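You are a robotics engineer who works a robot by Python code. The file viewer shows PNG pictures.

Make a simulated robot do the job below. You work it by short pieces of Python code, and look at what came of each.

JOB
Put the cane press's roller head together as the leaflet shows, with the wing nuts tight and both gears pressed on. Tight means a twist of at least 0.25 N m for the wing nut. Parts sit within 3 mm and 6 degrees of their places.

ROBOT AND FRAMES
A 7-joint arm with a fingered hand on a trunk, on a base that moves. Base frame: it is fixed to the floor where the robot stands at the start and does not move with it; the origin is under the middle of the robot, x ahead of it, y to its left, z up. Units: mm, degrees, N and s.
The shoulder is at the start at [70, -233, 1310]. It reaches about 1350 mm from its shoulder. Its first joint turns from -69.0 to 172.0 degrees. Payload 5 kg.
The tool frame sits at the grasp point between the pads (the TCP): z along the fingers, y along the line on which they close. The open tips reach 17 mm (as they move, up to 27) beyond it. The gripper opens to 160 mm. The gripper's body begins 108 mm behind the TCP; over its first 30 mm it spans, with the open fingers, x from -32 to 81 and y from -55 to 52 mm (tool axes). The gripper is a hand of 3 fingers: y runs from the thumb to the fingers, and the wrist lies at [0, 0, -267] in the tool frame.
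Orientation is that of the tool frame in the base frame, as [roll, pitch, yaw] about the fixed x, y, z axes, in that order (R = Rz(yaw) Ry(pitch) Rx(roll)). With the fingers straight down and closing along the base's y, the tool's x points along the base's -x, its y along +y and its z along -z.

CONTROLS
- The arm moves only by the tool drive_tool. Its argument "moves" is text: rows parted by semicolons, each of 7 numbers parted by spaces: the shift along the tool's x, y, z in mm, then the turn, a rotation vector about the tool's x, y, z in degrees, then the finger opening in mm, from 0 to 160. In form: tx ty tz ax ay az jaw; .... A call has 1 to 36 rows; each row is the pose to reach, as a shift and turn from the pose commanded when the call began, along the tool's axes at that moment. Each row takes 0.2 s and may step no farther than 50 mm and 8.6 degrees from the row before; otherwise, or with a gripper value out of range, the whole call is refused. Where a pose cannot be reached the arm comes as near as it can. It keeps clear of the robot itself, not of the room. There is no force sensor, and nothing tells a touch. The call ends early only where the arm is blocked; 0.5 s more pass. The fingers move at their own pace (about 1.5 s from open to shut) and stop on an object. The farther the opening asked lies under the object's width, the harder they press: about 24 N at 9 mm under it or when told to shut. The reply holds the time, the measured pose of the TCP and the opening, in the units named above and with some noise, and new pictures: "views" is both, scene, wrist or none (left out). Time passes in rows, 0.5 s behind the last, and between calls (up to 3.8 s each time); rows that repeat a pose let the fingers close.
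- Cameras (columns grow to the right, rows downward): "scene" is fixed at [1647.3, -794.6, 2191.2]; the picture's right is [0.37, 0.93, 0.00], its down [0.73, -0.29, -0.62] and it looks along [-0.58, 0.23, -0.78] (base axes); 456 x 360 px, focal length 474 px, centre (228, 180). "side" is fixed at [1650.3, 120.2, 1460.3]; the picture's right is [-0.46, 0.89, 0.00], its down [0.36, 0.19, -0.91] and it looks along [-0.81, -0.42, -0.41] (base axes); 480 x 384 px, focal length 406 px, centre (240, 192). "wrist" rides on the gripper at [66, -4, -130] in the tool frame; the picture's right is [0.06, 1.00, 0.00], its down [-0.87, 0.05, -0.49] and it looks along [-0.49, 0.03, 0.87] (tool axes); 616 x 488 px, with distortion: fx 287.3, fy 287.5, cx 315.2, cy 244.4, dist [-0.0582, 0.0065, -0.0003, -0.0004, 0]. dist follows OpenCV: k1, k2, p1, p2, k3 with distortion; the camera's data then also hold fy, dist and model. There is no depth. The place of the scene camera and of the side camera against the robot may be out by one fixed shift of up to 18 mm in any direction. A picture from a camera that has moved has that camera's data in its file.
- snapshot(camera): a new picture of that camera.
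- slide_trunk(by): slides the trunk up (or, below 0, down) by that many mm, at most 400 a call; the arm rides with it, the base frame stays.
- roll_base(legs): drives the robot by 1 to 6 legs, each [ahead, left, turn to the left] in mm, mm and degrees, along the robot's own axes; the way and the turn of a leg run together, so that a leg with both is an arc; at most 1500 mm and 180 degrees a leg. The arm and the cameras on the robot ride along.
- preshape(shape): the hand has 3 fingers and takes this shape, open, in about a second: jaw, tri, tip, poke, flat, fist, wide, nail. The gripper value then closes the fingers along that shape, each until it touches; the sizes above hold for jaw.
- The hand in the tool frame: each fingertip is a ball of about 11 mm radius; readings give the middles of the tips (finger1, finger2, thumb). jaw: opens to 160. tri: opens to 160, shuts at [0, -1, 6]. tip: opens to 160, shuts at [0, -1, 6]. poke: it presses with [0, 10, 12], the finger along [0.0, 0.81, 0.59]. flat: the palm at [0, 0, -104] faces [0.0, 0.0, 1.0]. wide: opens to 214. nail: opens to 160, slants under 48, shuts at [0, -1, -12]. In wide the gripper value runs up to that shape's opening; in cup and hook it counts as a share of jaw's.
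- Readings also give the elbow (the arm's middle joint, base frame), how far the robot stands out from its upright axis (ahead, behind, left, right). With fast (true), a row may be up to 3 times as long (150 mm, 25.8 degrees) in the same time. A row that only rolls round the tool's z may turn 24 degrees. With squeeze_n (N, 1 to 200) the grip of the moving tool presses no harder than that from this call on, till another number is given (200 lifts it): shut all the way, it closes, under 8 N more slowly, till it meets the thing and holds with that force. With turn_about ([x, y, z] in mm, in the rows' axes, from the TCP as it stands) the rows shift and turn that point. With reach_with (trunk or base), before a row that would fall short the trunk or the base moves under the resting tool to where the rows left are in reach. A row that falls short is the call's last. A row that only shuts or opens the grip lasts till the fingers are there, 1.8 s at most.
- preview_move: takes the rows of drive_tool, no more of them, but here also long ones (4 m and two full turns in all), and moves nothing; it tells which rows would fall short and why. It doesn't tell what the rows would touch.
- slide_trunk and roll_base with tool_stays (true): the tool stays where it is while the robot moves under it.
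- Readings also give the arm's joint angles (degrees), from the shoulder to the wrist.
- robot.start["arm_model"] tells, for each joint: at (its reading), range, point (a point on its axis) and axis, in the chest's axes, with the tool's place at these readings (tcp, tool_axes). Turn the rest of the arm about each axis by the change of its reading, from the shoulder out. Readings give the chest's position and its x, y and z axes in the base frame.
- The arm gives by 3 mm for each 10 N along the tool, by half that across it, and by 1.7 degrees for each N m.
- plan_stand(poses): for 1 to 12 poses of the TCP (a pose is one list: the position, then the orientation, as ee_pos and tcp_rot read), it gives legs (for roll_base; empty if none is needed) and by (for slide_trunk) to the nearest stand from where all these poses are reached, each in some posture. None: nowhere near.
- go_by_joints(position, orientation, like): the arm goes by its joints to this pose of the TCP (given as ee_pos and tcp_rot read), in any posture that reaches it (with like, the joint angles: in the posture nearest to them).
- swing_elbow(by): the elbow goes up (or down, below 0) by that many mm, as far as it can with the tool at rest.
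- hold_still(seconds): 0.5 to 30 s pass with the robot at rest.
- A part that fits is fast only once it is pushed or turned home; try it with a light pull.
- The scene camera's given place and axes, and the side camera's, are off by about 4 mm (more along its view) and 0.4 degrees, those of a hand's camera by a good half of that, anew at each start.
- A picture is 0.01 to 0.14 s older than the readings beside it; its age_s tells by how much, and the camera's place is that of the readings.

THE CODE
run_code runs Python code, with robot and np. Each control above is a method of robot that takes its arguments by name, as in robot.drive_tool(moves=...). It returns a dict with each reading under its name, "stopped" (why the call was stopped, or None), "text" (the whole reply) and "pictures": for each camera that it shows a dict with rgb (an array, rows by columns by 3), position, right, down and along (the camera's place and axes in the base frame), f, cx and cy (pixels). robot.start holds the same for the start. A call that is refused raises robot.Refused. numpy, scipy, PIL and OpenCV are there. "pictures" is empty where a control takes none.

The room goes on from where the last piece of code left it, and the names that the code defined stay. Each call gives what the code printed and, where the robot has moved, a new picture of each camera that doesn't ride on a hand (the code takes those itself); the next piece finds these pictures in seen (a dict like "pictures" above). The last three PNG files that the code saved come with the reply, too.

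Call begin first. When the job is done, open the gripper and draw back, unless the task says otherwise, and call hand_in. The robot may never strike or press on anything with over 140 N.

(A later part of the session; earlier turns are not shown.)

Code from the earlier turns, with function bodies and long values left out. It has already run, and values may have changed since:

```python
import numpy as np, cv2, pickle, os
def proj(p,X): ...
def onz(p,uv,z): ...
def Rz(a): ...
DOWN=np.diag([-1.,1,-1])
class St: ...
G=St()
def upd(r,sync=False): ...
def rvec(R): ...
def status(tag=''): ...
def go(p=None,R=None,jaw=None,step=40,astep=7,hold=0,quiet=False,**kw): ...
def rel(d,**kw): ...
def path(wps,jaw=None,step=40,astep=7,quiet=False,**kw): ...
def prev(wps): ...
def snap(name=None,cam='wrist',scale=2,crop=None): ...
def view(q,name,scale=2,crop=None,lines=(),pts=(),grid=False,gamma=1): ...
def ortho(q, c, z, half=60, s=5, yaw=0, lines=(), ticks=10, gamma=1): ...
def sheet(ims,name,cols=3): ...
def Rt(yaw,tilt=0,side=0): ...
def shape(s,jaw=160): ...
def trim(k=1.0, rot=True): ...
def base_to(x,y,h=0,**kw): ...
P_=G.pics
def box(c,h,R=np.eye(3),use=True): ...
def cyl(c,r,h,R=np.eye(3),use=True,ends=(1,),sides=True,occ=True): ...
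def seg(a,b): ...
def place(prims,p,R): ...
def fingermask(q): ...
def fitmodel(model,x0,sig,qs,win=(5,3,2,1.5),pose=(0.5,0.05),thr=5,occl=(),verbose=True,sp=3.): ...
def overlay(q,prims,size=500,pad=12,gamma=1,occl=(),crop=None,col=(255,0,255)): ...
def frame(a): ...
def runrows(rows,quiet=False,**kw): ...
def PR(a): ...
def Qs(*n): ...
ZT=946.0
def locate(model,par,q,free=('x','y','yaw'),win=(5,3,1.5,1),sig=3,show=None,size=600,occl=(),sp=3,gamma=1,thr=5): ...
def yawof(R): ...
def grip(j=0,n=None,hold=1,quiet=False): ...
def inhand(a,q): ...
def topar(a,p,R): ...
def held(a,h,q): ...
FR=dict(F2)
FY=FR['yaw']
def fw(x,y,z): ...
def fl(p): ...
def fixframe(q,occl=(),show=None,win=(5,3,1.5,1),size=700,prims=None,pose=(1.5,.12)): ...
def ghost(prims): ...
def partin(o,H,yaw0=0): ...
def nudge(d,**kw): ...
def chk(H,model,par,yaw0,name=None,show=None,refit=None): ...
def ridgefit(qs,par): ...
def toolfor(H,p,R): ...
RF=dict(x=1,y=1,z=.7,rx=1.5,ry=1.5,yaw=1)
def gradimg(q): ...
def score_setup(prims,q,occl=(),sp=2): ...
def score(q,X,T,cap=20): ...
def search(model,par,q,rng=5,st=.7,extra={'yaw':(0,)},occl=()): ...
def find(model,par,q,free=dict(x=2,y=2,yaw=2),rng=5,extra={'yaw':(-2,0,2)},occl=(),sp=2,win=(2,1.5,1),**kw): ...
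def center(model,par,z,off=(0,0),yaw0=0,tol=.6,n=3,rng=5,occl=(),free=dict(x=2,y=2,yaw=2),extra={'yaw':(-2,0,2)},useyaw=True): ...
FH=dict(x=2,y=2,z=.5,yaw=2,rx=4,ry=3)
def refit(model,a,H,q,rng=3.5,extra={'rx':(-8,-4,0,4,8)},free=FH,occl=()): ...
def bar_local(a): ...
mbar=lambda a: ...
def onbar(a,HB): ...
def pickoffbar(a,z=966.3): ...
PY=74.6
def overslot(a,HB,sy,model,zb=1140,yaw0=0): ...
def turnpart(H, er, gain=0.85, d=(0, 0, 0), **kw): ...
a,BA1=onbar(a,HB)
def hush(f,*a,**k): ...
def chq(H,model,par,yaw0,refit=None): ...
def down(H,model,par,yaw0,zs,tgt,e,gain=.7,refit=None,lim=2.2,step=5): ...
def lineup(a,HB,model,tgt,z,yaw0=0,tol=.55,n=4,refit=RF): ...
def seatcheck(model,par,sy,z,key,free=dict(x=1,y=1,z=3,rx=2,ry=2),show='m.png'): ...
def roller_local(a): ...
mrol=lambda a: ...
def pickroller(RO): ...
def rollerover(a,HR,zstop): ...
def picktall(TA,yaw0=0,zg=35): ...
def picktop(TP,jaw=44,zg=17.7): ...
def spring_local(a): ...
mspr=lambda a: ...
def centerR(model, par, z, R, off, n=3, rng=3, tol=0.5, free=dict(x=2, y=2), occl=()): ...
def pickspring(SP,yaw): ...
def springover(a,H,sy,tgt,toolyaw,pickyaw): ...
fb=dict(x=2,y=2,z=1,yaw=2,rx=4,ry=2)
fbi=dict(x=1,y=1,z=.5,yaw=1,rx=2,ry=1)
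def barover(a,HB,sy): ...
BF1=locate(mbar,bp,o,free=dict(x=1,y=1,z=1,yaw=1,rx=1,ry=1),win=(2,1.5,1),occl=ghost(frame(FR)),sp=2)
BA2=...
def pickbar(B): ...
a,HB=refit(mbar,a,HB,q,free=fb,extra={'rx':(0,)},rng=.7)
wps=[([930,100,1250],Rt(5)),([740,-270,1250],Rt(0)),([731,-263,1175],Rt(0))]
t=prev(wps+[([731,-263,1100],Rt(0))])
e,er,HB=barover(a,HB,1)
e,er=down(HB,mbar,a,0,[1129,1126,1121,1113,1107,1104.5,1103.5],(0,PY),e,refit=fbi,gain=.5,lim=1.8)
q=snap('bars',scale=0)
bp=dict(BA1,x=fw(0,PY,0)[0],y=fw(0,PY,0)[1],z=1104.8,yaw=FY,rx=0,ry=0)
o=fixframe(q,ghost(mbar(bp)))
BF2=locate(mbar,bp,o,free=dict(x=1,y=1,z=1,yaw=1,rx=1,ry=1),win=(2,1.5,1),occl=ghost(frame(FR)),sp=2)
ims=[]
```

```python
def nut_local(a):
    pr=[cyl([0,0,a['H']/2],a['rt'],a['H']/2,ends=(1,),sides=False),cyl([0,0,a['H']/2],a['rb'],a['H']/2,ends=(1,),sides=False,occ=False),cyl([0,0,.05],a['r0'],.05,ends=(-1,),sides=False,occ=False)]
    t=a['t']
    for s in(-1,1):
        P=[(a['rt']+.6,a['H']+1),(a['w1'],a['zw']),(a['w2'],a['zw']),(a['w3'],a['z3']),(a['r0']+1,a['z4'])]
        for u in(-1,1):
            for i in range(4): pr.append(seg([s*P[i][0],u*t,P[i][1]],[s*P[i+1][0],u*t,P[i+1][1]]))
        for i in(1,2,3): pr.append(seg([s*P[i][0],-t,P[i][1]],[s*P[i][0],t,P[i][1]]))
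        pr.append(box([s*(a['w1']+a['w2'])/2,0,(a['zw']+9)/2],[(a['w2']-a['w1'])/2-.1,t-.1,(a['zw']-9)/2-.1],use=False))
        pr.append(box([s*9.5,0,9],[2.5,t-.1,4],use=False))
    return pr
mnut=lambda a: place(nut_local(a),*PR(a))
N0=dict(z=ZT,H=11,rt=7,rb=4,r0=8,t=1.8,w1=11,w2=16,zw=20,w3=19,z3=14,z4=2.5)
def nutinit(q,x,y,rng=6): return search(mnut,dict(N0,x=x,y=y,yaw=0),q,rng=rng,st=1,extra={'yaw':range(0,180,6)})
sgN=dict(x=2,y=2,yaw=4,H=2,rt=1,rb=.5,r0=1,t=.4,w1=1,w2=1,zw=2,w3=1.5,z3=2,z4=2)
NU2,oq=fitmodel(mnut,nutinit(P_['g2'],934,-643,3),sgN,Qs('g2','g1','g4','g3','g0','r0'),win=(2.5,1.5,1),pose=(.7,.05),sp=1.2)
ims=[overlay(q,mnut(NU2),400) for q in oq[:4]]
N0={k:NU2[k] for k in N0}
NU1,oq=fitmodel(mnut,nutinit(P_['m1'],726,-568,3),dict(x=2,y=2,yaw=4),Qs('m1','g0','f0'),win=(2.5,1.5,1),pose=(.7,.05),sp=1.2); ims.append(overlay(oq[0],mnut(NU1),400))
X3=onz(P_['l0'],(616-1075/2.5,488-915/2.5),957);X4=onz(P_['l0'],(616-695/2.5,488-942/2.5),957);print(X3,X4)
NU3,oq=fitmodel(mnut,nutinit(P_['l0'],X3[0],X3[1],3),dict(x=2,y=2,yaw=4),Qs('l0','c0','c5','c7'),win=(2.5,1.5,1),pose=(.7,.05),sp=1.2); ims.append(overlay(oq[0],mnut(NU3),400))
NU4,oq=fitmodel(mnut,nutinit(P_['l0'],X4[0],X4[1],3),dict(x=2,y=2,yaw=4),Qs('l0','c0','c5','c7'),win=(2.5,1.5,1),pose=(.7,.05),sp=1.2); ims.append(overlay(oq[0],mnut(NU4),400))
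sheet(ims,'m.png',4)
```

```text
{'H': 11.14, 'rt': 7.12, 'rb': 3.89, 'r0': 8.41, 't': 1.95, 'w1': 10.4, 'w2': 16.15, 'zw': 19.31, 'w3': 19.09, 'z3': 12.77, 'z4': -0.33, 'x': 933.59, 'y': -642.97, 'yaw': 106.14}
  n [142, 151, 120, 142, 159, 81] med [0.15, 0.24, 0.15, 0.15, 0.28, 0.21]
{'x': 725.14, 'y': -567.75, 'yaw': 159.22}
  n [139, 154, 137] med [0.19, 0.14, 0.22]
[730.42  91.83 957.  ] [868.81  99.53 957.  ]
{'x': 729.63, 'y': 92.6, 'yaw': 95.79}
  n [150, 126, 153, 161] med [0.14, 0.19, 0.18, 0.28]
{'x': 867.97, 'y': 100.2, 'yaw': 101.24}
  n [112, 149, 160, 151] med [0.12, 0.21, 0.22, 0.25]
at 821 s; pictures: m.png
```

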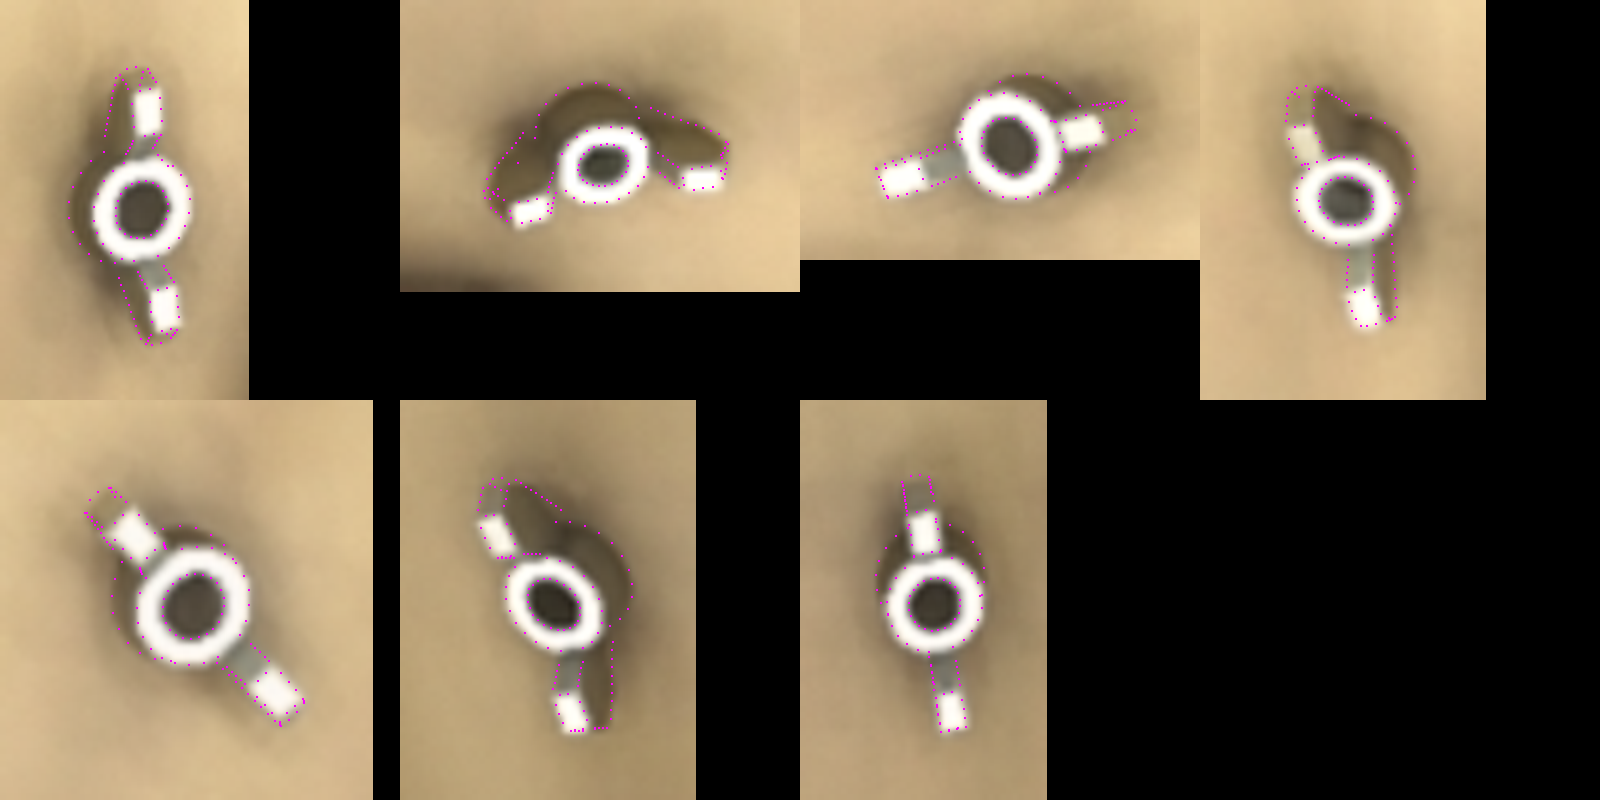

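```python
import time, inspect
status()
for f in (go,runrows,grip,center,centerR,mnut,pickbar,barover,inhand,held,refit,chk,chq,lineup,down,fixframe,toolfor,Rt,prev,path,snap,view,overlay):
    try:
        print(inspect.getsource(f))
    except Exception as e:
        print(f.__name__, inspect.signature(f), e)
print(N0,NU1,NU3,NU4)
```

```text
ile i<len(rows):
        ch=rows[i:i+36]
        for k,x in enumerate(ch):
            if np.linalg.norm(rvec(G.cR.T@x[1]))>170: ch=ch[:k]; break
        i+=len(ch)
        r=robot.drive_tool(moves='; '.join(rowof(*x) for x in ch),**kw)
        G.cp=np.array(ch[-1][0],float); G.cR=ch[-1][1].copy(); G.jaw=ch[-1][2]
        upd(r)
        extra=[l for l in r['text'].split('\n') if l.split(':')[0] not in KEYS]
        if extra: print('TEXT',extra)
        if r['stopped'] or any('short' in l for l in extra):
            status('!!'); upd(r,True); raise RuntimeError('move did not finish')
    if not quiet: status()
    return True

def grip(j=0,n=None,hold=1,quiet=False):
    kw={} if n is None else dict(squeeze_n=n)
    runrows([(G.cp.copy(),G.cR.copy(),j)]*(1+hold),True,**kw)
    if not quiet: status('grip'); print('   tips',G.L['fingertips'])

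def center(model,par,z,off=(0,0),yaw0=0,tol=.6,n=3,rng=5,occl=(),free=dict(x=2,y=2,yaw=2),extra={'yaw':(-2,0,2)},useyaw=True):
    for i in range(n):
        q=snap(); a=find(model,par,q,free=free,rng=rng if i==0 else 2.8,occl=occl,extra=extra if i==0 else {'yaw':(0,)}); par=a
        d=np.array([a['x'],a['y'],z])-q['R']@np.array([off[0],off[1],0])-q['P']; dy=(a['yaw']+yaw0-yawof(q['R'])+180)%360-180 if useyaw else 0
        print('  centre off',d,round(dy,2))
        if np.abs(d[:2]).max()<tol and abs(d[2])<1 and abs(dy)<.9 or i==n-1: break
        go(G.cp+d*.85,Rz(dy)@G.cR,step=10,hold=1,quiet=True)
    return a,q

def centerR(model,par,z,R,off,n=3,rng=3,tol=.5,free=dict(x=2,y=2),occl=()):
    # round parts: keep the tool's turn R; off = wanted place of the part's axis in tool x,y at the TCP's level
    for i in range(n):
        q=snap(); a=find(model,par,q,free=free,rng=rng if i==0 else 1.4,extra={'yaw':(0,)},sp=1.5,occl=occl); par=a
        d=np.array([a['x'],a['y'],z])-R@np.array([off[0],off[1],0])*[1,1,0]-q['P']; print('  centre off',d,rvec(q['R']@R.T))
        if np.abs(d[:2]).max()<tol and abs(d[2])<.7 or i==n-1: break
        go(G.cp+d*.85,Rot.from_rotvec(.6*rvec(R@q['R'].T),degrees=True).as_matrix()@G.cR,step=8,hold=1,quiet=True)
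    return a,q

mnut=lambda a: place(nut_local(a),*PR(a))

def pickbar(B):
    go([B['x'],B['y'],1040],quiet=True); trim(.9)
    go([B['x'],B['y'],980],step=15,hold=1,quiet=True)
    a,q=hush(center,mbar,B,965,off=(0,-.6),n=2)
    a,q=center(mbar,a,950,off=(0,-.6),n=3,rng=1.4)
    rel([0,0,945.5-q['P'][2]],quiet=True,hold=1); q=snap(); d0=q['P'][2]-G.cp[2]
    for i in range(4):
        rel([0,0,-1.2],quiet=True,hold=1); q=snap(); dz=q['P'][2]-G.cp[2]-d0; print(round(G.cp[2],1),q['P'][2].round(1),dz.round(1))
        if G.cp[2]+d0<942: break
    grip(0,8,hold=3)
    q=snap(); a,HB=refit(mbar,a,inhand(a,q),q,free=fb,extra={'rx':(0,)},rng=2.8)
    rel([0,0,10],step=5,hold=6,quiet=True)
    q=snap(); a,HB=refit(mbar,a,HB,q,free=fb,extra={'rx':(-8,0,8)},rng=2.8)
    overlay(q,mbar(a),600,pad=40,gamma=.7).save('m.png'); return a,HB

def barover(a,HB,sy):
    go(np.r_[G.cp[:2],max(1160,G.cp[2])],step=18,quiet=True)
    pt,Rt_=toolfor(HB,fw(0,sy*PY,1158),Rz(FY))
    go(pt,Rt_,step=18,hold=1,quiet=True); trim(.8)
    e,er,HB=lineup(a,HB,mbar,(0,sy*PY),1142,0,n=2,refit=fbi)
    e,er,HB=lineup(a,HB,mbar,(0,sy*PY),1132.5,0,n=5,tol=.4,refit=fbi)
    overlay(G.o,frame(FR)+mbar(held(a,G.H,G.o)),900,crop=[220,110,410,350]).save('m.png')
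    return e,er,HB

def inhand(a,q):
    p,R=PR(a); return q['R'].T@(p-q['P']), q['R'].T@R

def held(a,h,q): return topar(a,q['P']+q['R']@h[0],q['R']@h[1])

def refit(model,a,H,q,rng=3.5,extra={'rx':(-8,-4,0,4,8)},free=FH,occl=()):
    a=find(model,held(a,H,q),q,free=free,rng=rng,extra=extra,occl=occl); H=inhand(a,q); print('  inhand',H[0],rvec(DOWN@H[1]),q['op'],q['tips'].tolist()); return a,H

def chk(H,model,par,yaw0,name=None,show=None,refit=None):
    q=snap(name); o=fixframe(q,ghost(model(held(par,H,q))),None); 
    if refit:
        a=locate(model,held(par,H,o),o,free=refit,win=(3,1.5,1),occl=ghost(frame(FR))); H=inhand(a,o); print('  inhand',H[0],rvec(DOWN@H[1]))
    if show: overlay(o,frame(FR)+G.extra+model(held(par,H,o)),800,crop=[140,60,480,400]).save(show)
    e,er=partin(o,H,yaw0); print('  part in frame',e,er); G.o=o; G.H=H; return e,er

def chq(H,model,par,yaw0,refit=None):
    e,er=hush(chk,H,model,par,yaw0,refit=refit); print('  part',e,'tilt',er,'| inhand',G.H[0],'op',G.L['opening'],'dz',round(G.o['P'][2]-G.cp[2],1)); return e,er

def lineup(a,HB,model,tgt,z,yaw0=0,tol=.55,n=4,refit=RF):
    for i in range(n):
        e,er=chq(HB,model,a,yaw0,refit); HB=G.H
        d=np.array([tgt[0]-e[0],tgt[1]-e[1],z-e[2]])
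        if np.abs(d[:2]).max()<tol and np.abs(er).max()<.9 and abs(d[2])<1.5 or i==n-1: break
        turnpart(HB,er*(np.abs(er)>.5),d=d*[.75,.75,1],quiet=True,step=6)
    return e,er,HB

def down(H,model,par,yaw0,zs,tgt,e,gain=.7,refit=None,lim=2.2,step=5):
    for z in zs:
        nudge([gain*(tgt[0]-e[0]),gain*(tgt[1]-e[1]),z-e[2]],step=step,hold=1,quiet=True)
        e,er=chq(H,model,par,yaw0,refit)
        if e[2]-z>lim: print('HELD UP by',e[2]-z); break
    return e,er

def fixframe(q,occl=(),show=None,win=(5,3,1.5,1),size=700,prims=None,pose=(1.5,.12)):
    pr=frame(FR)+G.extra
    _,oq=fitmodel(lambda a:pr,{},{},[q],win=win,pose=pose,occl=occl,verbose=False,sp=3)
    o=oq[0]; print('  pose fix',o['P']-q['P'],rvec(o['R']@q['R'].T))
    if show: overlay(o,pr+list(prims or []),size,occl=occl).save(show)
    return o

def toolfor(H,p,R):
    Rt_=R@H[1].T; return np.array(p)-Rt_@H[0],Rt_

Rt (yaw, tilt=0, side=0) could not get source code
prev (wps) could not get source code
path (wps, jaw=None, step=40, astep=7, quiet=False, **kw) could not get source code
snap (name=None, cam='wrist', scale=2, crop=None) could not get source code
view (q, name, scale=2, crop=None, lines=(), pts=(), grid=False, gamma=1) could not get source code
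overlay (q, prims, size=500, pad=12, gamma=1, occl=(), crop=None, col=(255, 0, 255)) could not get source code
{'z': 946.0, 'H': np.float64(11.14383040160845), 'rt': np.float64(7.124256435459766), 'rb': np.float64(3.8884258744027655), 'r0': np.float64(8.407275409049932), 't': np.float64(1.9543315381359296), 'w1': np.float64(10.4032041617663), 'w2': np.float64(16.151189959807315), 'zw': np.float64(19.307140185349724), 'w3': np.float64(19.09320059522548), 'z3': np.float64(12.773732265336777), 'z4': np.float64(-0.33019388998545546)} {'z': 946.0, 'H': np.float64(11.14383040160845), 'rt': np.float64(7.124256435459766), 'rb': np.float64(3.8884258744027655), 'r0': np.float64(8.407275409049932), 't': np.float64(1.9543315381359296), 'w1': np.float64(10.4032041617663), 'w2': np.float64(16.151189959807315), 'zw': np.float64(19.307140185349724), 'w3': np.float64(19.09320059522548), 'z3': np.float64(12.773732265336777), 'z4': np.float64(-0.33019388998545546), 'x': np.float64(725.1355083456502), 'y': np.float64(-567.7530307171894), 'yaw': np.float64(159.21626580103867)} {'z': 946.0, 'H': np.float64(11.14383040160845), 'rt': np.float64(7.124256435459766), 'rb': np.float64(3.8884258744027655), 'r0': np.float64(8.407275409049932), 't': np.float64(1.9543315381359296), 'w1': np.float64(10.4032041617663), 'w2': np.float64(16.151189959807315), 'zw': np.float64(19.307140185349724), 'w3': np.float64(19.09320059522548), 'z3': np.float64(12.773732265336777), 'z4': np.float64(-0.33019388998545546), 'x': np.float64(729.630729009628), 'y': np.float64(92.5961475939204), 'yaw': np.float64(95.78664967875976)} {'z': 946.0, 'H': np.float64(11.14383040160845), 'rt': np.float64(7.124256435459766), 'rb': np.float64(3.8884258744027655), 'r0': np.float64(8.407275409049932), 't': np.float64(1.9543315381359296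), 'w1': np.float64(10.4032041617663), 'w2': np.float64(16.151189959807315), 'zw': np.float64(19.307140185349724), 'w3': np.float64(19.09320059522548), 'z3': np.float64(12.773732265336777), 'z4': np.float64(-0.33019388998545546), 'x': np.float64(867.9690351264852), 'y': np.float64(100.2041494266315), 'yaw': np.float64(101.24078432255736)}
at 821 s; pictures: none, as the robot has not moved
```

```python
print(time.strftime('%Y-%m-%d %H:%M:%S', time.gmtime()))
status()
print(G.L['text'])
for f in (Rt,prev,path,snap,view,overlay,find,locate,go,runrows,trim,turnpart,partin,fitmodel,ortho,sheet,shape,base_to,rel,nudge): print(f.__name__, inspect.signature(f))
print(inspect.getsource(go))
q=snap('w.png',scale=1.5); s=snap('s.png','side')
```

```text
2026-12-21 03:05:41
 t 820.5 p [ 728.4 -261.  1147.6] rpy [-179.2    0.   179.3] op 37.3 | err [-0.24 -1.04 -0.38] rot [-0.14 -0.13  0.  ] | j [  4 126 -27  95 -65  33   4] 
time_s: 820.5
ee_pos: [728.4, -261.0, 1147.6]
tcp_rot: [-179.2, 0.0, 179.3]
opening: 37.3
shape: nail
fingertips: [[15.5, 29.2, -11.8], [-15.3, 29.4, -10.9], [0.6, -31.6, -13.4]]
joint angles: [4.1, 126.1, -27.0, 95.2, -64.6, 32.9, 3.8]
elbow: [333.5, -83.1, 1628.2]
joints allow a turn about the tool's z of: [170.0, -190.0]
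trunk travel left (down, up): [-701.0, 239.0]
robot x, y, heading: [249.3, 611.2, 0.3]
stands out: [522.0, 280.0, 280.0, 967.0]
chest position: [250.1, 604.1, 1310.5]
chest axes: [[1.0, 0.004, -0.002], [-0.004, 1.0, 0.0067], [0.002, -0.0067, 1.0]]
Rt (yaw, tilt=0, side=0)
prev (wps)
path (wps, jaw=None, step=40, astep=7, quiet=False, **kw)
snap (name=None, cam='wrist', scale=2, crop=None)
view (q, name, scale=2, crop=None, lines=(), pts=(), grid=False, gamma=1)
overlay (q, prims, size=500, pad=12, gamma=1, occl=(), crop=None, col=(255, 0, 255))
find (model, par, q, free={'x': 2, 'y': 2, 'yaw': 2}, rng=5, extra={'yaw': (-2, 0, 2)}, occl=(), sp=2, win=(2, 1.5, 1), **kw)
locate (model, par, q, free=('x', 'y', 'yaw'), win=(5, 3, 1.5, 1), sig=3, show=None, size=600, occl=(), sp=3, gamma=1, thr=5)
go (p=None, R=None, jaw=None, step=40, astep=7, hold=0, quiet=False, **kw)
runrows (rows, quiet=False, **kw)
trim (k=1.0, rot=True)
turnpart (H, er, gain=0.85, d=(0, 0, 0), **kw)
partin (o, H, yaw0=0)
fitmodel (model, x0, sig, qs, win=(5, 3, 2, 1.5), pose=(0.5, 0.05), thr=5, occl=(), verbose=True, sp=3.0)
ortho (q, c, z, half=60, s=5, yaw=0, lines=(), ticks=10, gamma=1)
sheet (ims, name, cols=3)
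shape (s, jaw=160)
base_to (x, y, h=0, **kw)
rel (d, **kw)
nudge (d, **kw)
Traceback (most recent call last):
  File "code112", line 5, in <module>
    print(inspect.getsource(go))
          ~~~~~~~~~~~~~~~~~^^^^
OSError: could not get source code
at 821 s; pictures: none, as the robot has not moved
```

```python
q=snap('w.png',scale=1.5); s=snap('s.png','side'); s2=snap('c.png','scene')
```

```text
at 821 s; pictures: w.png.png, s.png.png, c.png.png
```

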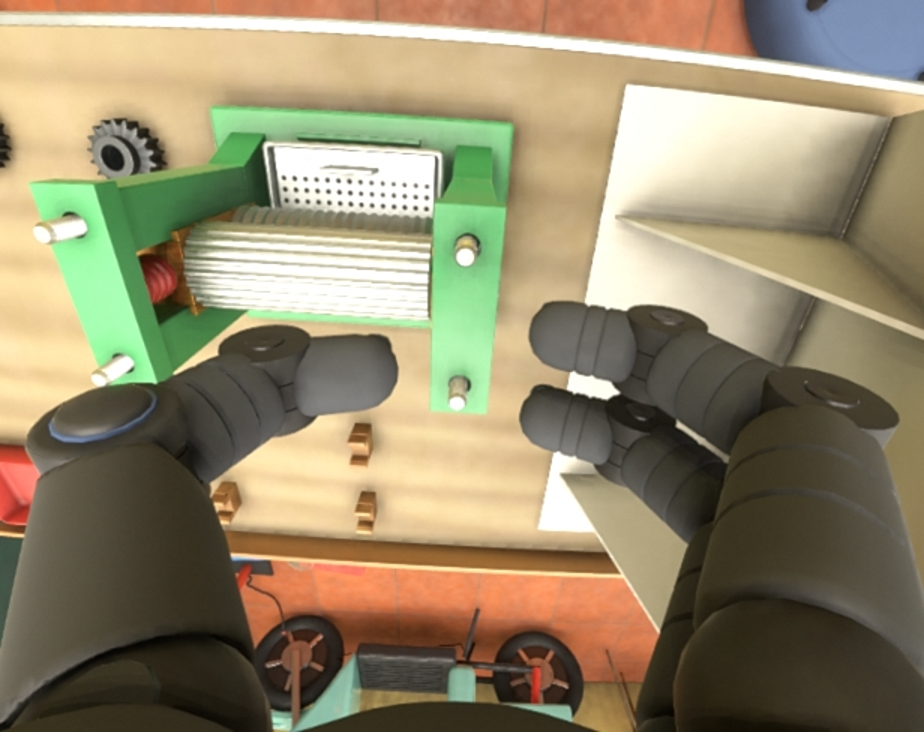

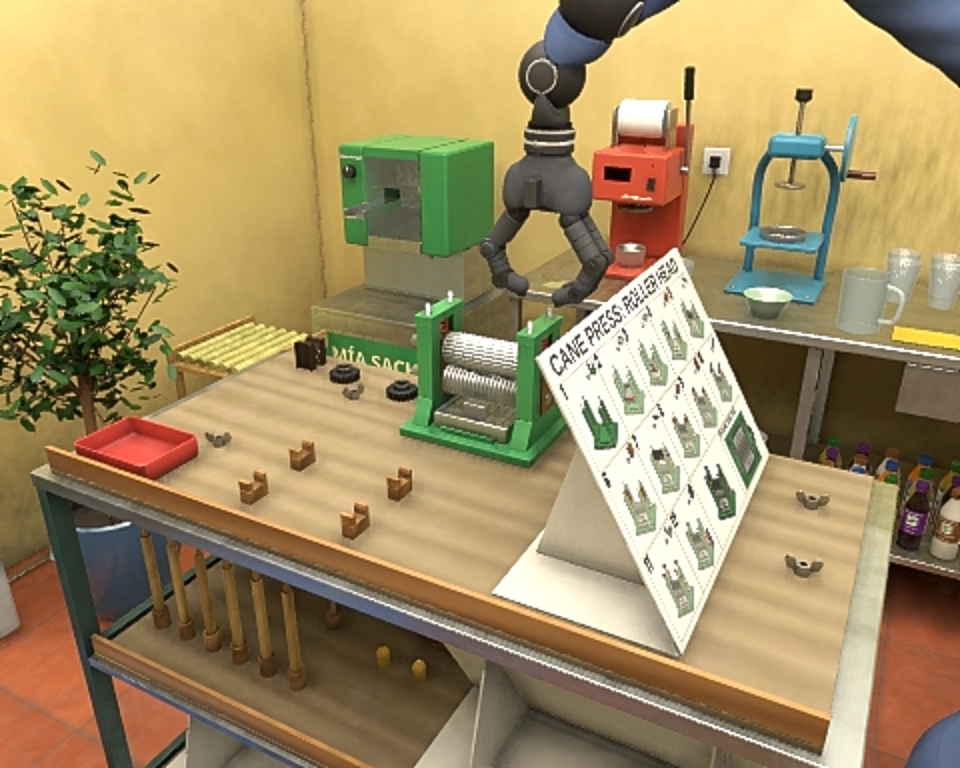

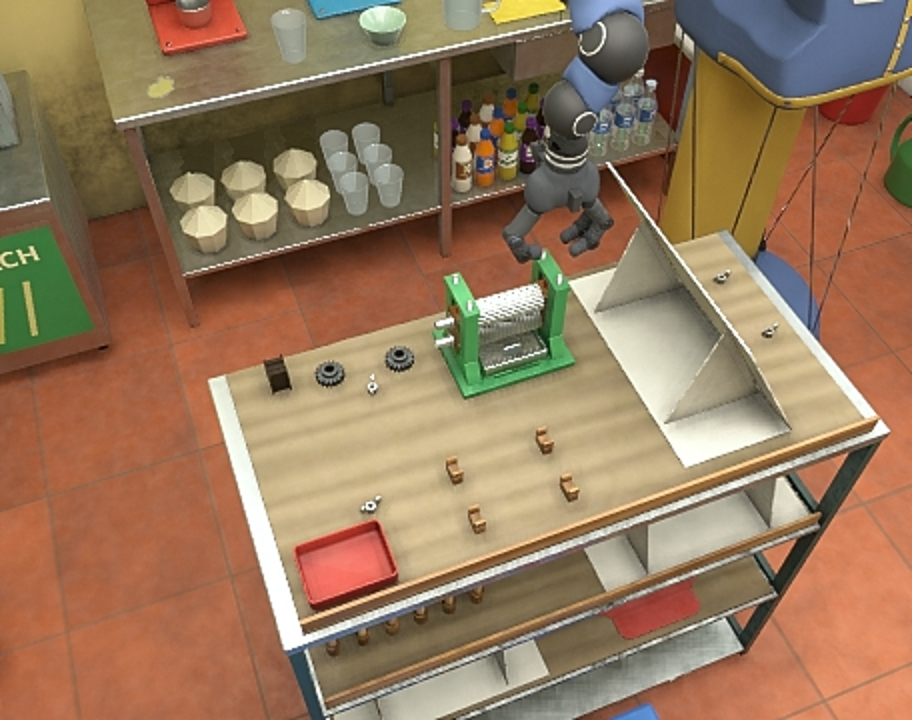

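```python
go([729,-260,1290],quiet=True)
go([729,92,1290],Rt(-84.2),quiet=True)
go([NU3['x'],NU3['y'],1030],quiet=True,hold=1); trim(.9); status()
q=snap('w')
a=find(mnut,NU3,q,rng=5); print({k:round(float(a[k]),1) for k in ('x','y','z','yaw')})
overlay(q,mnut(a),600,pad=30).save('m.png')
```

```text
t 828.2 p [ 729.1   92.1 1027.6] rpy [179.7   0.3  95.4] op 37.3 | err [-0.25 -0.04 -0.64] rot [-0.04 -0.05 -0.08] | j [ -8 120  -2 133 -62  13 133] 
{'x': 728.44, 'y': 92.9, 'yaw': 95.72}
  n [88] med [0.19]
{'x': 728.4, 'y': 92.9, 'z': 946.0, 'yaw': 95.7}
at 828 s; pictures: scene, side, w.png, m.png
```

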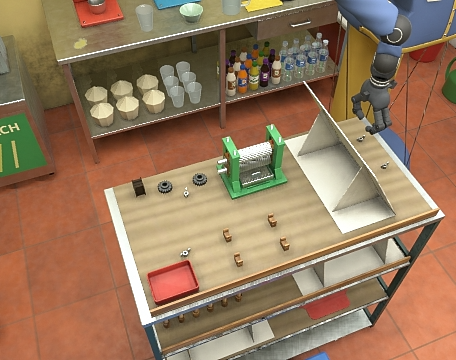

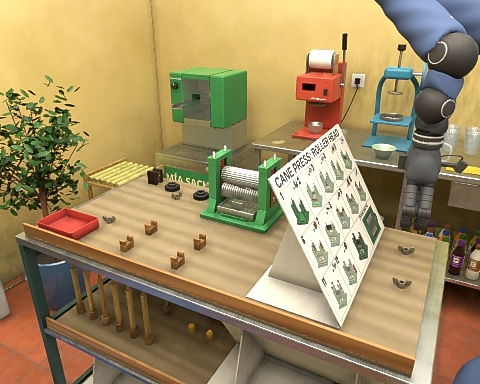

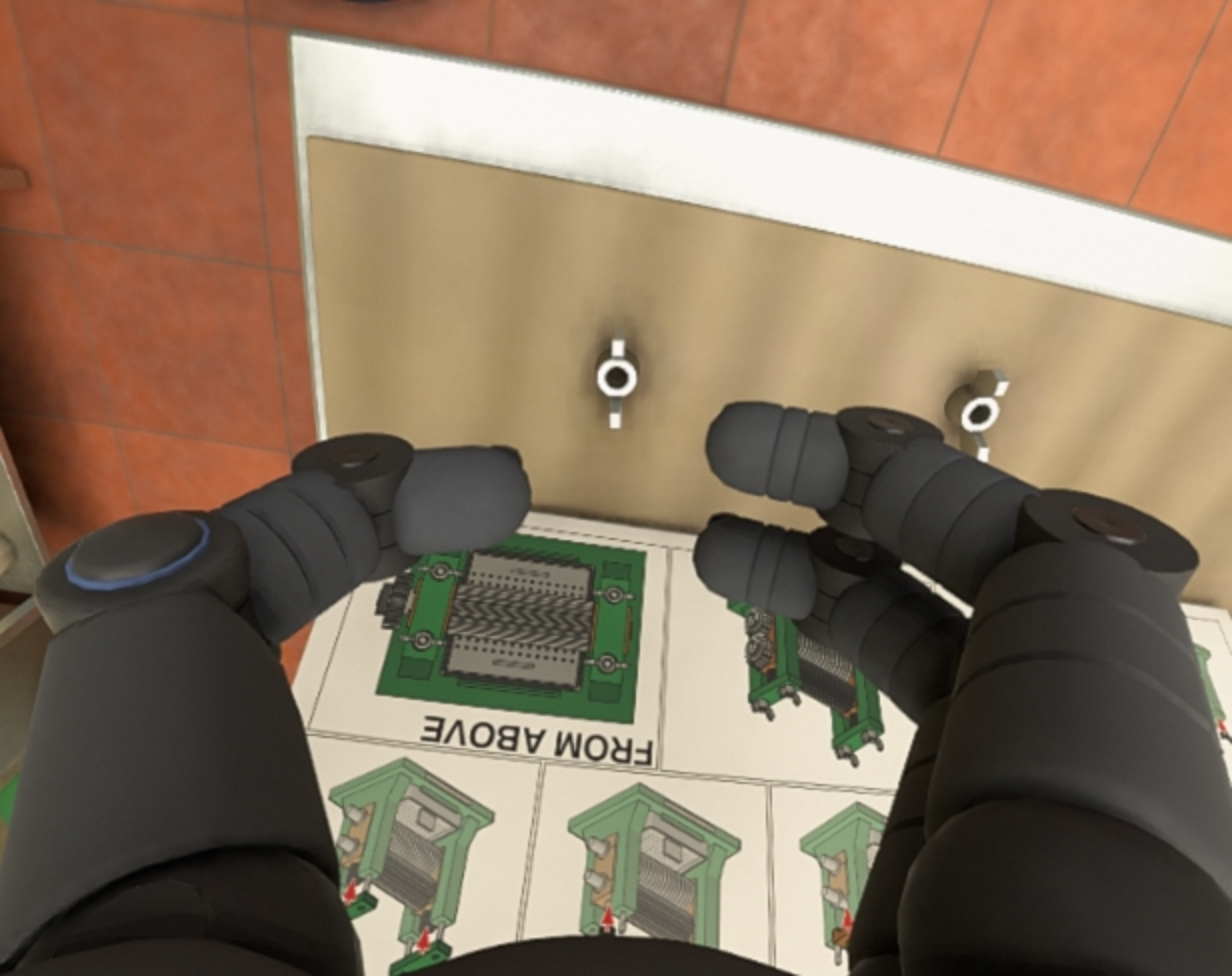

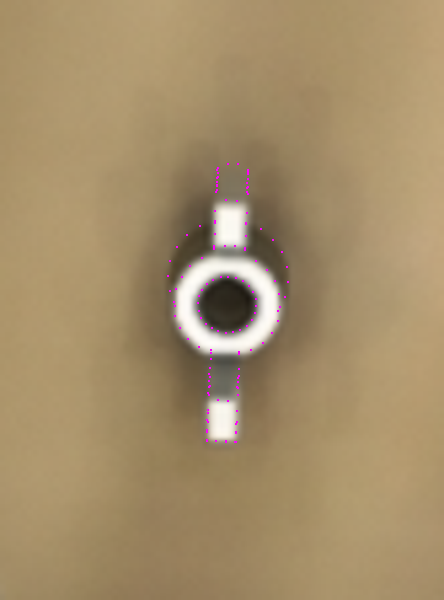

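```python
grip(24,quiet=True)
go([a['x'],a['y'],975],step=15,hold=1,quiet=True)
OFFN=(0,2.2)
a,q=center(mnut,a,962,off=OFFN,yaw0=180,n=2)
a,q=center(mnut,a,949,off=OFFN,yaw0=180,n=3,rng=1.4)
print({k:round(float(a[k]),1) for k in ('x','y','z','yaw')}, inhand(a,q)[0], q['tips'])
overlay(q,mnut(a),700,pad=60,gamma=.7).save('m.png'); s=snap('s','side',scale=8,crop=[370,195,450,275])
```

```text
{'x': 730.04, 'y': 93.56, 'yaw': 95.94}
  n [93] med [0.21]
  centre off [ -3.64   0.92 -14.44] 0.52
{'x': 728.0, 'y': 94.56, 'yaw': 96.16}
  n [96] med [0.25]
  centre off [-1.49  0.15 -2.5 ] 0.12
{'x': 728.0, 'y': 94.55, 'yaw': 96.16}
  n [96] med [0.25]
  centre off [ -1.49   0.14 -15.5 ] 0.12
{'x': 728.26, 'y': 95.02, 'yaw': 96.17}
  n [83] med [0.23]
  centre off [-0.54  0.74 -2.2 ] 0.18
{'x': 729.2, 'y': 92.85, 'yaw': 95.71}
  n [79] med [0.22]
  centre off [ 1.08 -0.99 -0.3 ] -0.83
{'x': 729.2, 'y': 92.9, 'z': 946.0, 'yaw': 95.7} [-1.11  3.16  3.31] [[ 15.   22.5 -11.9]
 [-15.1  23.1 -11.7]
 [  0.  -23.6 -13.4]]
at 833 s; pictures: scene, side, m.png, s.png
```

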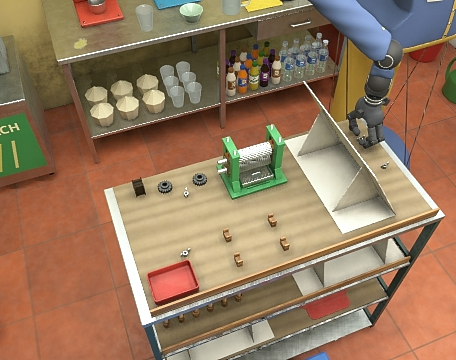

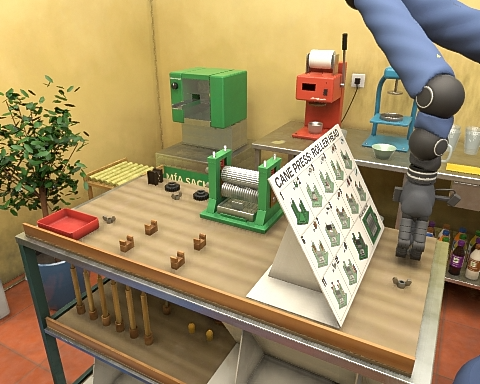

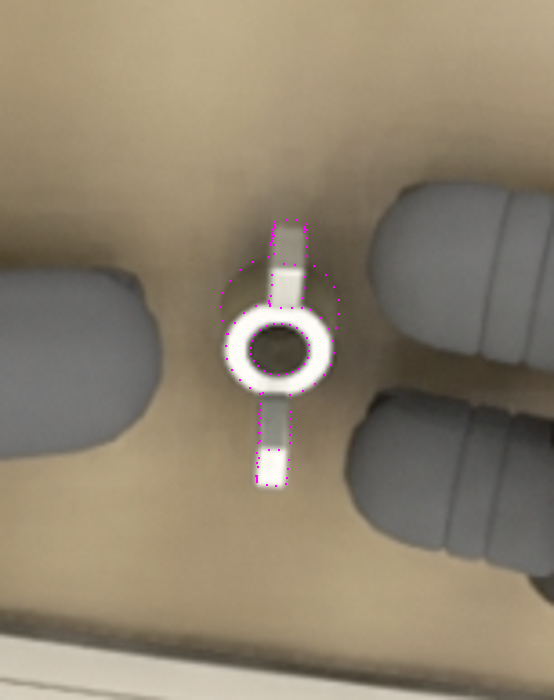

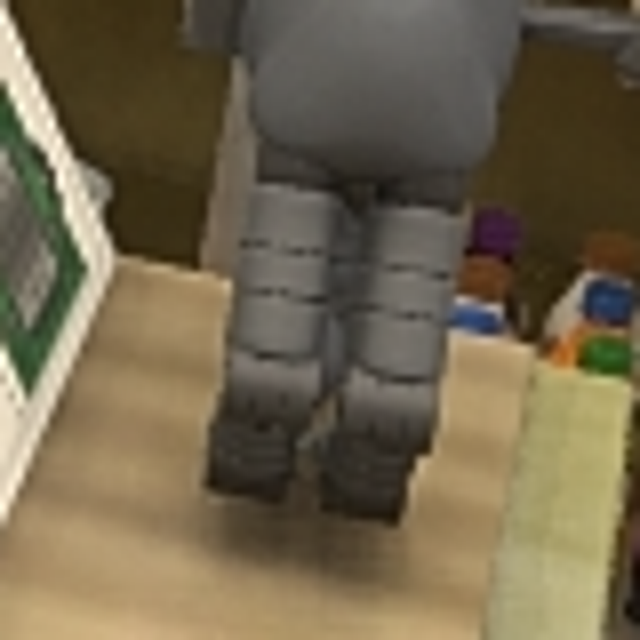

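```python
def relt(d,**kw): rel(G.cR@np.array(d,float),**kw)
relt([-1.0,.8,0],quiet=True,hold=1)
q=snap(); a=find(mnut,a,q,rng=2,extra={'yaw':(0,)}); print(inhand(a,q)[0])
rel([0,0,945.5-q['P'][2]],quiet=True,hold=1); q=snap(); d0=q['P'][2]-G.cp[2]
for i in range(3):
    rel([0,0,-1.1],quiet=True,hold=1); q=snap(); dz=q['P'][2]-G.cp[2]-d0; print(round(G.cp[2],1),q['P'][2].round(1),dz.round(1))
    if G.cp[2]+d0<943: break
a=find(mnut,a,q,rng=2,extra={'yaw':(0,)}); print(inhand(a,q)[0]); im0=overlay(q,mnut(a),500,pad=40,gamma=.7)
grip(0,5,hold=3)
print(FH,fb,fbi,RF)
q=snap(); a,HN=refit(mnut,a,inhand(a,q),q,free=fb,extra={'rx':(-8,0,8)},rng=2.8); im1=overlay(q,mnut(a),500,pad=40,gamma=.7)
sheet([im0,im1],'m',2)
```

```text
{'x': 728.97, 'y': 92.62, 'yaw': 96.05}
  n [86] med [0.21]
[-1.3   2.58  3.67]
942.4 944.0 -0.3
941.3 943.6 0.3
940.2 943.2 1.1
{'x': 729.08, 'y': 92.75, 'yaw': 95.53}
  n [79] med [0.24]
[-0.85  1.55 -2.83]
grip t 837.2 p [727.7  93.2 943.1] rpy [179.8   0.   96.5] op 6.8 | err [ 3.17 -0.33  2.88] rot [0.25 0.08 0.2 ] | j [-19 116  -1 132 -58   4 132] 
   tips [[15.1, 11.8, -12.3], [-15.8, 13.5, -12.2], [0.2, -15.9, -14.1]]
{'x': 2, 'y': 2, 'z': 0.5, 'yaw': 2, 'rx': 4, 'ry': 3} {'x': 2, 'y': 2, 'z': 1, 'yaw': 2, 'rx': 4, 'ry': 2} {'x': 1, 'y': 1, 'z': 0.5, 'yaw': 1, 'rx': 2, 'ry': 1} {'x': 1, 'y': 1, 'z': 0.7, 'rx': 1.5, 'ry': 1.5, 'yaw': 1}
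{'z': 946.27, 'x': 727.27, 'y': 92.72, 'yaw': 96.13, 'rx': 9.45, 'ry': 0.54}
  n [20] med [0.18]
  inhand [-0.64 -0.25 -3.47] [ -0.7   15.09 178.99] 6.8 [[15.1, 11.8, -12.3], [-15.8, 13.5, -12.2], [0.2, -15.9, -14.1]]
Traceback (most recent call last):
  File "code116", line 12, in <module>
    sheet([im0,im1],'m',2)
    ~~~~~^^^^^^^^^^^^^^^^^
ValueError: unknown file extension:
at 837 s; pictures: scene, side
```

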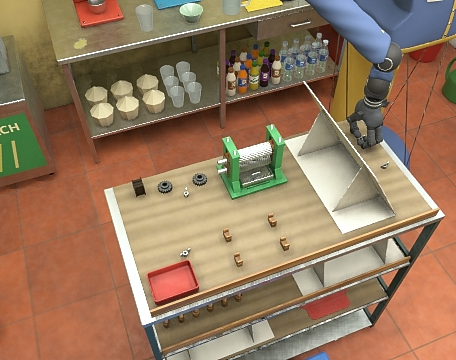

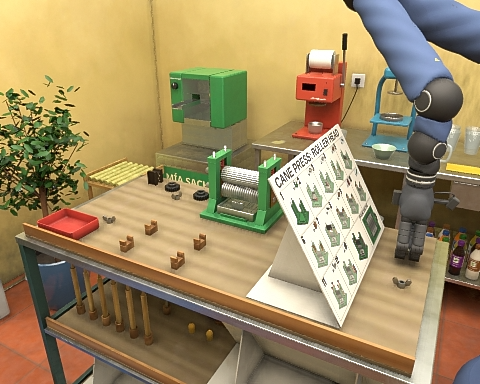

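```python
sheet([im0,im1],'m.png',2); view(q,'w',6,crop=[260,190,380,310],gamma=.7)
```

```text
Traceback (most recent call last):
  File "code117", line 1, in <module>
    sheet([im0,im1],'m.png',2); view(q,'w',6,crop=[260,190,380,310],gamma=.7)
                                ~~~~^^^^^^^^^^^^^^^^^^^^^^^^^^^^^^^^^^^^^^^^^
ValueError: unknown file extension:
at 837 s; pictures: m.png
```

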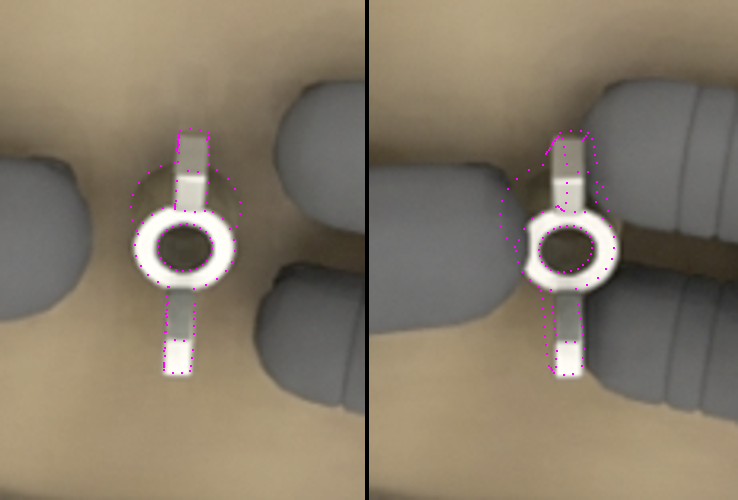

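```python
import linecache
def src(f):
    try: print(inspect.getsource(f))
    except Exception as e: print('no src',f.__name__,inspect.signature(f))
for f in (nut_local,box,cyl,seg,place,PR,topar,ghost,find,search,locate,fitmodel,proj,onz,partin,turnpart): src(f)
pl=nut_local(N0); print(len(pl)); 
for p in pl[:6]: print(p)
print([k for k in q.keys()])
```

```text
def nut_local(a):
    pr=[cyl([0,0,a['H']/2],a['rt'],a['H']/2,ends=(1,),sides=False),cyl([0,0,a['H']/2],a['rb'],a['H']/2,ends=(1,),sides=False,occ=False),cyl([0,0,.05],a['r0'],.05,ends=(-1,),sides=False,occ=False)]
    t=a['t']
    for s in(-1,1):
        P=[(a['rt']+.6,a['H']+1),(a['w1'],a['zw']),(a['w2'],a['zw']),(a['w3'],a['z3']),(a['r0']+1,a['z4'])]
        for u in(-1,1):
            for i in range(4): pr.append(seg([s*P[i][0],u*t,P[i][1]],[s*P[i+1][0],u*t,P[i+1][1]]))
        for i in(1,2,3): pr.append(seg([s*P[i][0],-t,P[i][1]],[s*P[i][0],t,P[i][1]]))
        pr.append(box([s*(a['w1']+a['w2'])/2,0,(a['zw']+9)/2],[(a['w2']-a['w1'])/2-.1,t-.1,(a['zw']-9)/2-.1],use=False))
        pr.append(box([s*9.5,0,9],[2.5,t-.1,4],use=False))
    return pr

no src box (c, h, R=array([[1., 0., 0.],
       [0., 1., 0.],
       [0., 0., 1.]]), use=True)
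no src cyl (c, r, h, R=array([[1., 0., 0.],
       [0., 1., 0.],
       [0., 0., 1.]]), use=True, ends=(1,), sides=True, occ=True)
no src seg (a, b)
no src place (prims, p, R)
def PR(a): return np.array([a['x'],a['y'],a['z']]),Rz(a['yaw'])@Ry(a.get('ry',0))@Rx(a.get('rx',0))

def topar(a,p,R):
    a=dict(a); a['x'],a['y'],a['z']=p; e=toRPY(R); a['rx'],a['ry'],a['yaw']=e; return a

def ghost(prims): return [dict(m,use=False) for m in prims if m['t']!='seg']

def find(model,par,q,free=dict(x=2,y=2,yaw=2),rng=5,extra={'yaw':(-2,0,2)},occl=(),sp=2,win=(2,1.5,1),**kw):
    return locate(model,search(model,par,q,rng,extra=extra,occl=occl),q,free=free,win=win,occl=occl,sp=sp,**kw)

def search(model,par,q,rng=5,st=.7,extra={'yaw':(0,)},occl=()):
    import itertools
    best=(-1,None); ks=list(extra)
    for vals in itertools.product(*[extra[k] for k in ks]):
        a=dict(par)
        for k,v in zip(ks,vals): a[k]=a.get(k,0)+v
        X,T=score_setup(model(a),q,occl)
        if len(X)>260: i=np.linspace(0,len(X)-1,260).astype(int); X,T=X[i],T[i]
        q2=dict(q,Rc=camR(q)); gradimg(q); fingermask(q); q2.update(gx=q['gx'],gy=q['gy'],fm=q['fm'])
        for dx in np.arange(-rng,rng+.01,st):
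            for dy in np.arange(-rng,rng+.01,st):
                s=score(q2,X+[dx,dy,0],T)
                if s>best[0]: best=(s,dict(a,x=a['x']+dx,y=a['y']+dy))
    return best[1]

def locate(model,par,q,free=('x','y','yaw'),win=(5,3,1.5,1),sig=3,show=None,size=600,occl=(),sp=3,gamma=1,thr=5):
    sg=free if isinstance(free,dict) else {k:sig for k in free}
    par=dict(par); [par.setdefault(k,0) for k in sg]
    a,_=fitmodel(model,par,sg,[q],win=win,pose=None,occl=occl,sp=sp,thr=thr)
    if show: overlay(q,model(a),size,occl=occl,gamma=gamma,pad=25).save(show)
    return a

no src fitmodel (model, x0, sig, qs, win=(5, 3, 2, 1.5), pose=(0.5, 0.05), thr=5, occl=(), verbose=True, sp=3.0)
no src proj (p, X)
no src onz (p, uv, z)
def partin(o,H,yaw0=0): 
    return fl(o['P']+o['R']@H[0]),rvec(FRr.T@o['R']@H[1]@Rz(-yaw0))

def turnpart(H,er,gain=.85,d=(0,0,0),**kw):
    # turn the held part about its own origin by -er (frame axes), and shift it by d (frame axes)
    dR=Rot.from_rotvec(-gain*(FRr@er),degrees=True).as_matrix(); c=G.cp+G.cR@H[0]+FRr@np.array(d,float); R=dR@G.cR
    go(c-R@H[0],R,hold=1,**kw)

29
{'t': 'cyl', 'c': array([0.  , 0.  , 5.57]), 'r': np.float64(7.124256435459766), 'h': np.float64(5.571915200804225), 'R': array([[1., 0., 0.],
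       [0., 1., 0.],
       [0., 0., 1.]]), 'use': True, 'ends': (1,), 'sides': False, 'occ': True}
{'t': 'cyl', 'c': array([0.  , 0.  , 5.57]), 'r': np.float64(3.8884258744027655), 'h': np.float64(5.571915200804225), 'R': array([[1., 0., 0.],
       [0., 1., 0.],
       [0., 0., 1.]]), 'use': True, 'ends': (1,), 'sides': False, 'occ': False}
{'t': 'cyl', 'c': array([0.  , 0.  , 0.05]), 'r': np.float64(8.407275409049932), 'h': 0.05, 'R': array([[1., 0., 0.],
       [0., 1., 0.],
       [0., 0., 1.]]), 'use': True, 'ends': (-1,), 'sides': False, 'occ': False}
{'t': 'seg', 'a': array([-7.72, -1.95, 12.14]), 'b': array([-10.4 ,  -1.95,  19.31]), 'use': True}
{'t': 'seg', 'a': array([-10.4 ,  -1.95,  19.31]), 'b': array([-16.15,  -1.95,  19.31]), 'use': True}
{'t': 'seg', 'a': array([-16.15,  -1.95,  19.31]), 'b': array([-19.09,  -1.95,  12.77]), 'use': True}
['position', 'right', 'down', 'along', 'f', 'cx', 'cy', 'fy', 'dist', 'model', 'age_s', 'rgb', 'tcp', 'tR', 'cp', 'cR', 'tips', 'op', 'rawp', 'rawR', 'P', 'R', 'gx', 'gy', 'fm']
at 837 s; pictures: none, as the robot has not moved
```

```python
print(q['fm'].dtype,q['fm'].shape,q['fm'].mean(), q['rgb'].shape); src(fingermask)
def nut_top(a):
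    H=a['H']; t=a['t']; pr=[]
    for r,n in ((a['rt'],20),(a['rb'],14)):
        th=np.linspace(0,2*np.pi,n+1)
        for i in range(n):
            m=(th[i]+th[i+1])/2
            if r>5 and abs(np.sin(m))*r<2.6: continue
            k=r/np.cos(np.pi/n/1.5)
            pr.append(seg([k*np.cos(th[i]),k*np.sin(th[i]),H],[k*np.cos(th[i+1]),k*np.sin(th[i+1]),H]))
    for s in(-1,1):
        P=[(a['rt']+.6,a['H']+1),(a['w1'],a['zw']),(a['w2'],a['zw']),(a['w3'],a['z3'])]
        for u in(-1,1):
            for i in range(3): pr.append(seg([s*P[i][0],u*t,P[i][1]],[s*P[i+1][0],u*t,P[i+1][1]]))
        for i in(1,2,3): pr.append(seg([s*P[i][0],-t,P[i][1]],[s*P[i][0],t,P[i][1]]))
        pr.append(box([s*(a['w1']+a['w2'])/2,0,(a['zw']+9)/2],[(a['w2']-a['w1'])/2-.1,t-.1,(a['zw']-9)/2-.1],use=False))
    return pr
mnt=lambda a: place(nut_top(a),*PR(a))
def nomask(q):
    q=dict(q); q['fm']=np.zeros_like(fingermask(q) if 'fm' not in q else q['fm']) if 'fm' in q else None
    if q['fm'] is None: del q['fm']; fingermask(q); q['fm']=np.zeros_like(q['fm'])
    return q
def tipocc(q):
    return [cyl(q['P']+q['R']@t,r,4,use=False) for t,r in zip(np.array(q['tips'],float),(9.3,9.3,11.6))]
qq=nomask(q); a0=dict(a,rx=0,ry=0,z=946.)
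a=find(mnt,a0,qq,free=fb,rng=2.1,extra={'yaw':(-2,0,2)},occl=tipocc(qq),sp=1); print(inhand(a,qq)[0],rvec(DOWN@inhand(a,qq)[1]))
overlay(qq,mnt(a),700,pad=15,gamma=.8,occl=tipocc(qq)).save('m.png')
```

```text
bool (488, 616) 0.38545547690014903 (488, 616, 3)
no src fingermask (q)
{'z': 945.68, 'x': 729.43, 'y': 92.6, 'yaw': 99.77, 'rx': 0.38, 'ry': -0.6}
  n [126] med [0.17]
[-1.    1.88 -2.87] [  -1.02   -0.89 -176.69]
at 837 s; pictures: m.png
```

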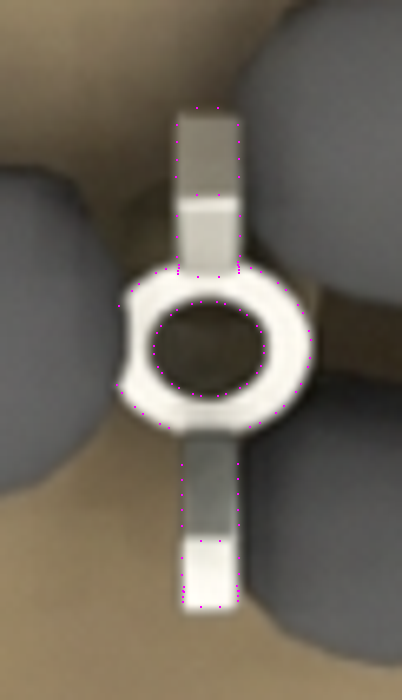

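```python
def nfit(a,H,q,rng=1.4,free=fb,show=None,extra={'yaw':(-2,0,2)}):
    qq=nomask(q); oc=tipocc(qq)
    a=hush(find,mnt,held(a,H,q),qq,free=free,rng=rng,extra=extra,occl=oc,sp=1); H=inhand(a,qq)
    e=rvec(DOWN@H[1]@Rz(180*round(yawof_(H)/180)))
    print('  nut in hand',H[0],'rot',e,'op',q['op'],q['tips'].tolist())
    if show: overlay(qq,mnt(a),600,pad=15,gamma=.8,occl=oc).save(show)
    return a,H
def yawof_(H): M=DOWN@H[1]; return np.degrees(np.arctan2(M[1,0],M[0,0]))
HN=inhand(a,qq)
rel([0,0,8],step=4,hold=2,quiet=True); q=snap(); a,HN=nfit(a,HN,q)
rel([0,0,12],step=6,hold=6,quiet=True); q=snap(); a,HN=nfit(a,HN,q,show='m.png'); print(a['z'])
status(); view(q,'w.png',1.6)
```

```text
nut in hand [-0.9   1.63 -2.38] rot [0.14 0.54 3.3 ] op 5.4 [[16.2, 11.3, -11.7], [-14.6, 12.6, -11.4], [0.3, -16.1, -12.8]]
  nut in hand [-1.16  1.68 -2.06] rot [0.33 0.37 3.24] op 5.4 [[16.2, 11.3, -11.7], [-14.6, 12.6, -11.4], [0.3, -16.1, -12.8]]
963.4664655566042
 t 840.1 p [726.5  92.2 961.2] rpy [179.8   0.   96.5] op 5.4 | err [ 1.97 -1.33  0.98] rot [0.25 0.08 0.2 ] | j [-16 117  -2 133 -59   6 132]
at 840 s; pictures: scene, side, m.png, w.png
```

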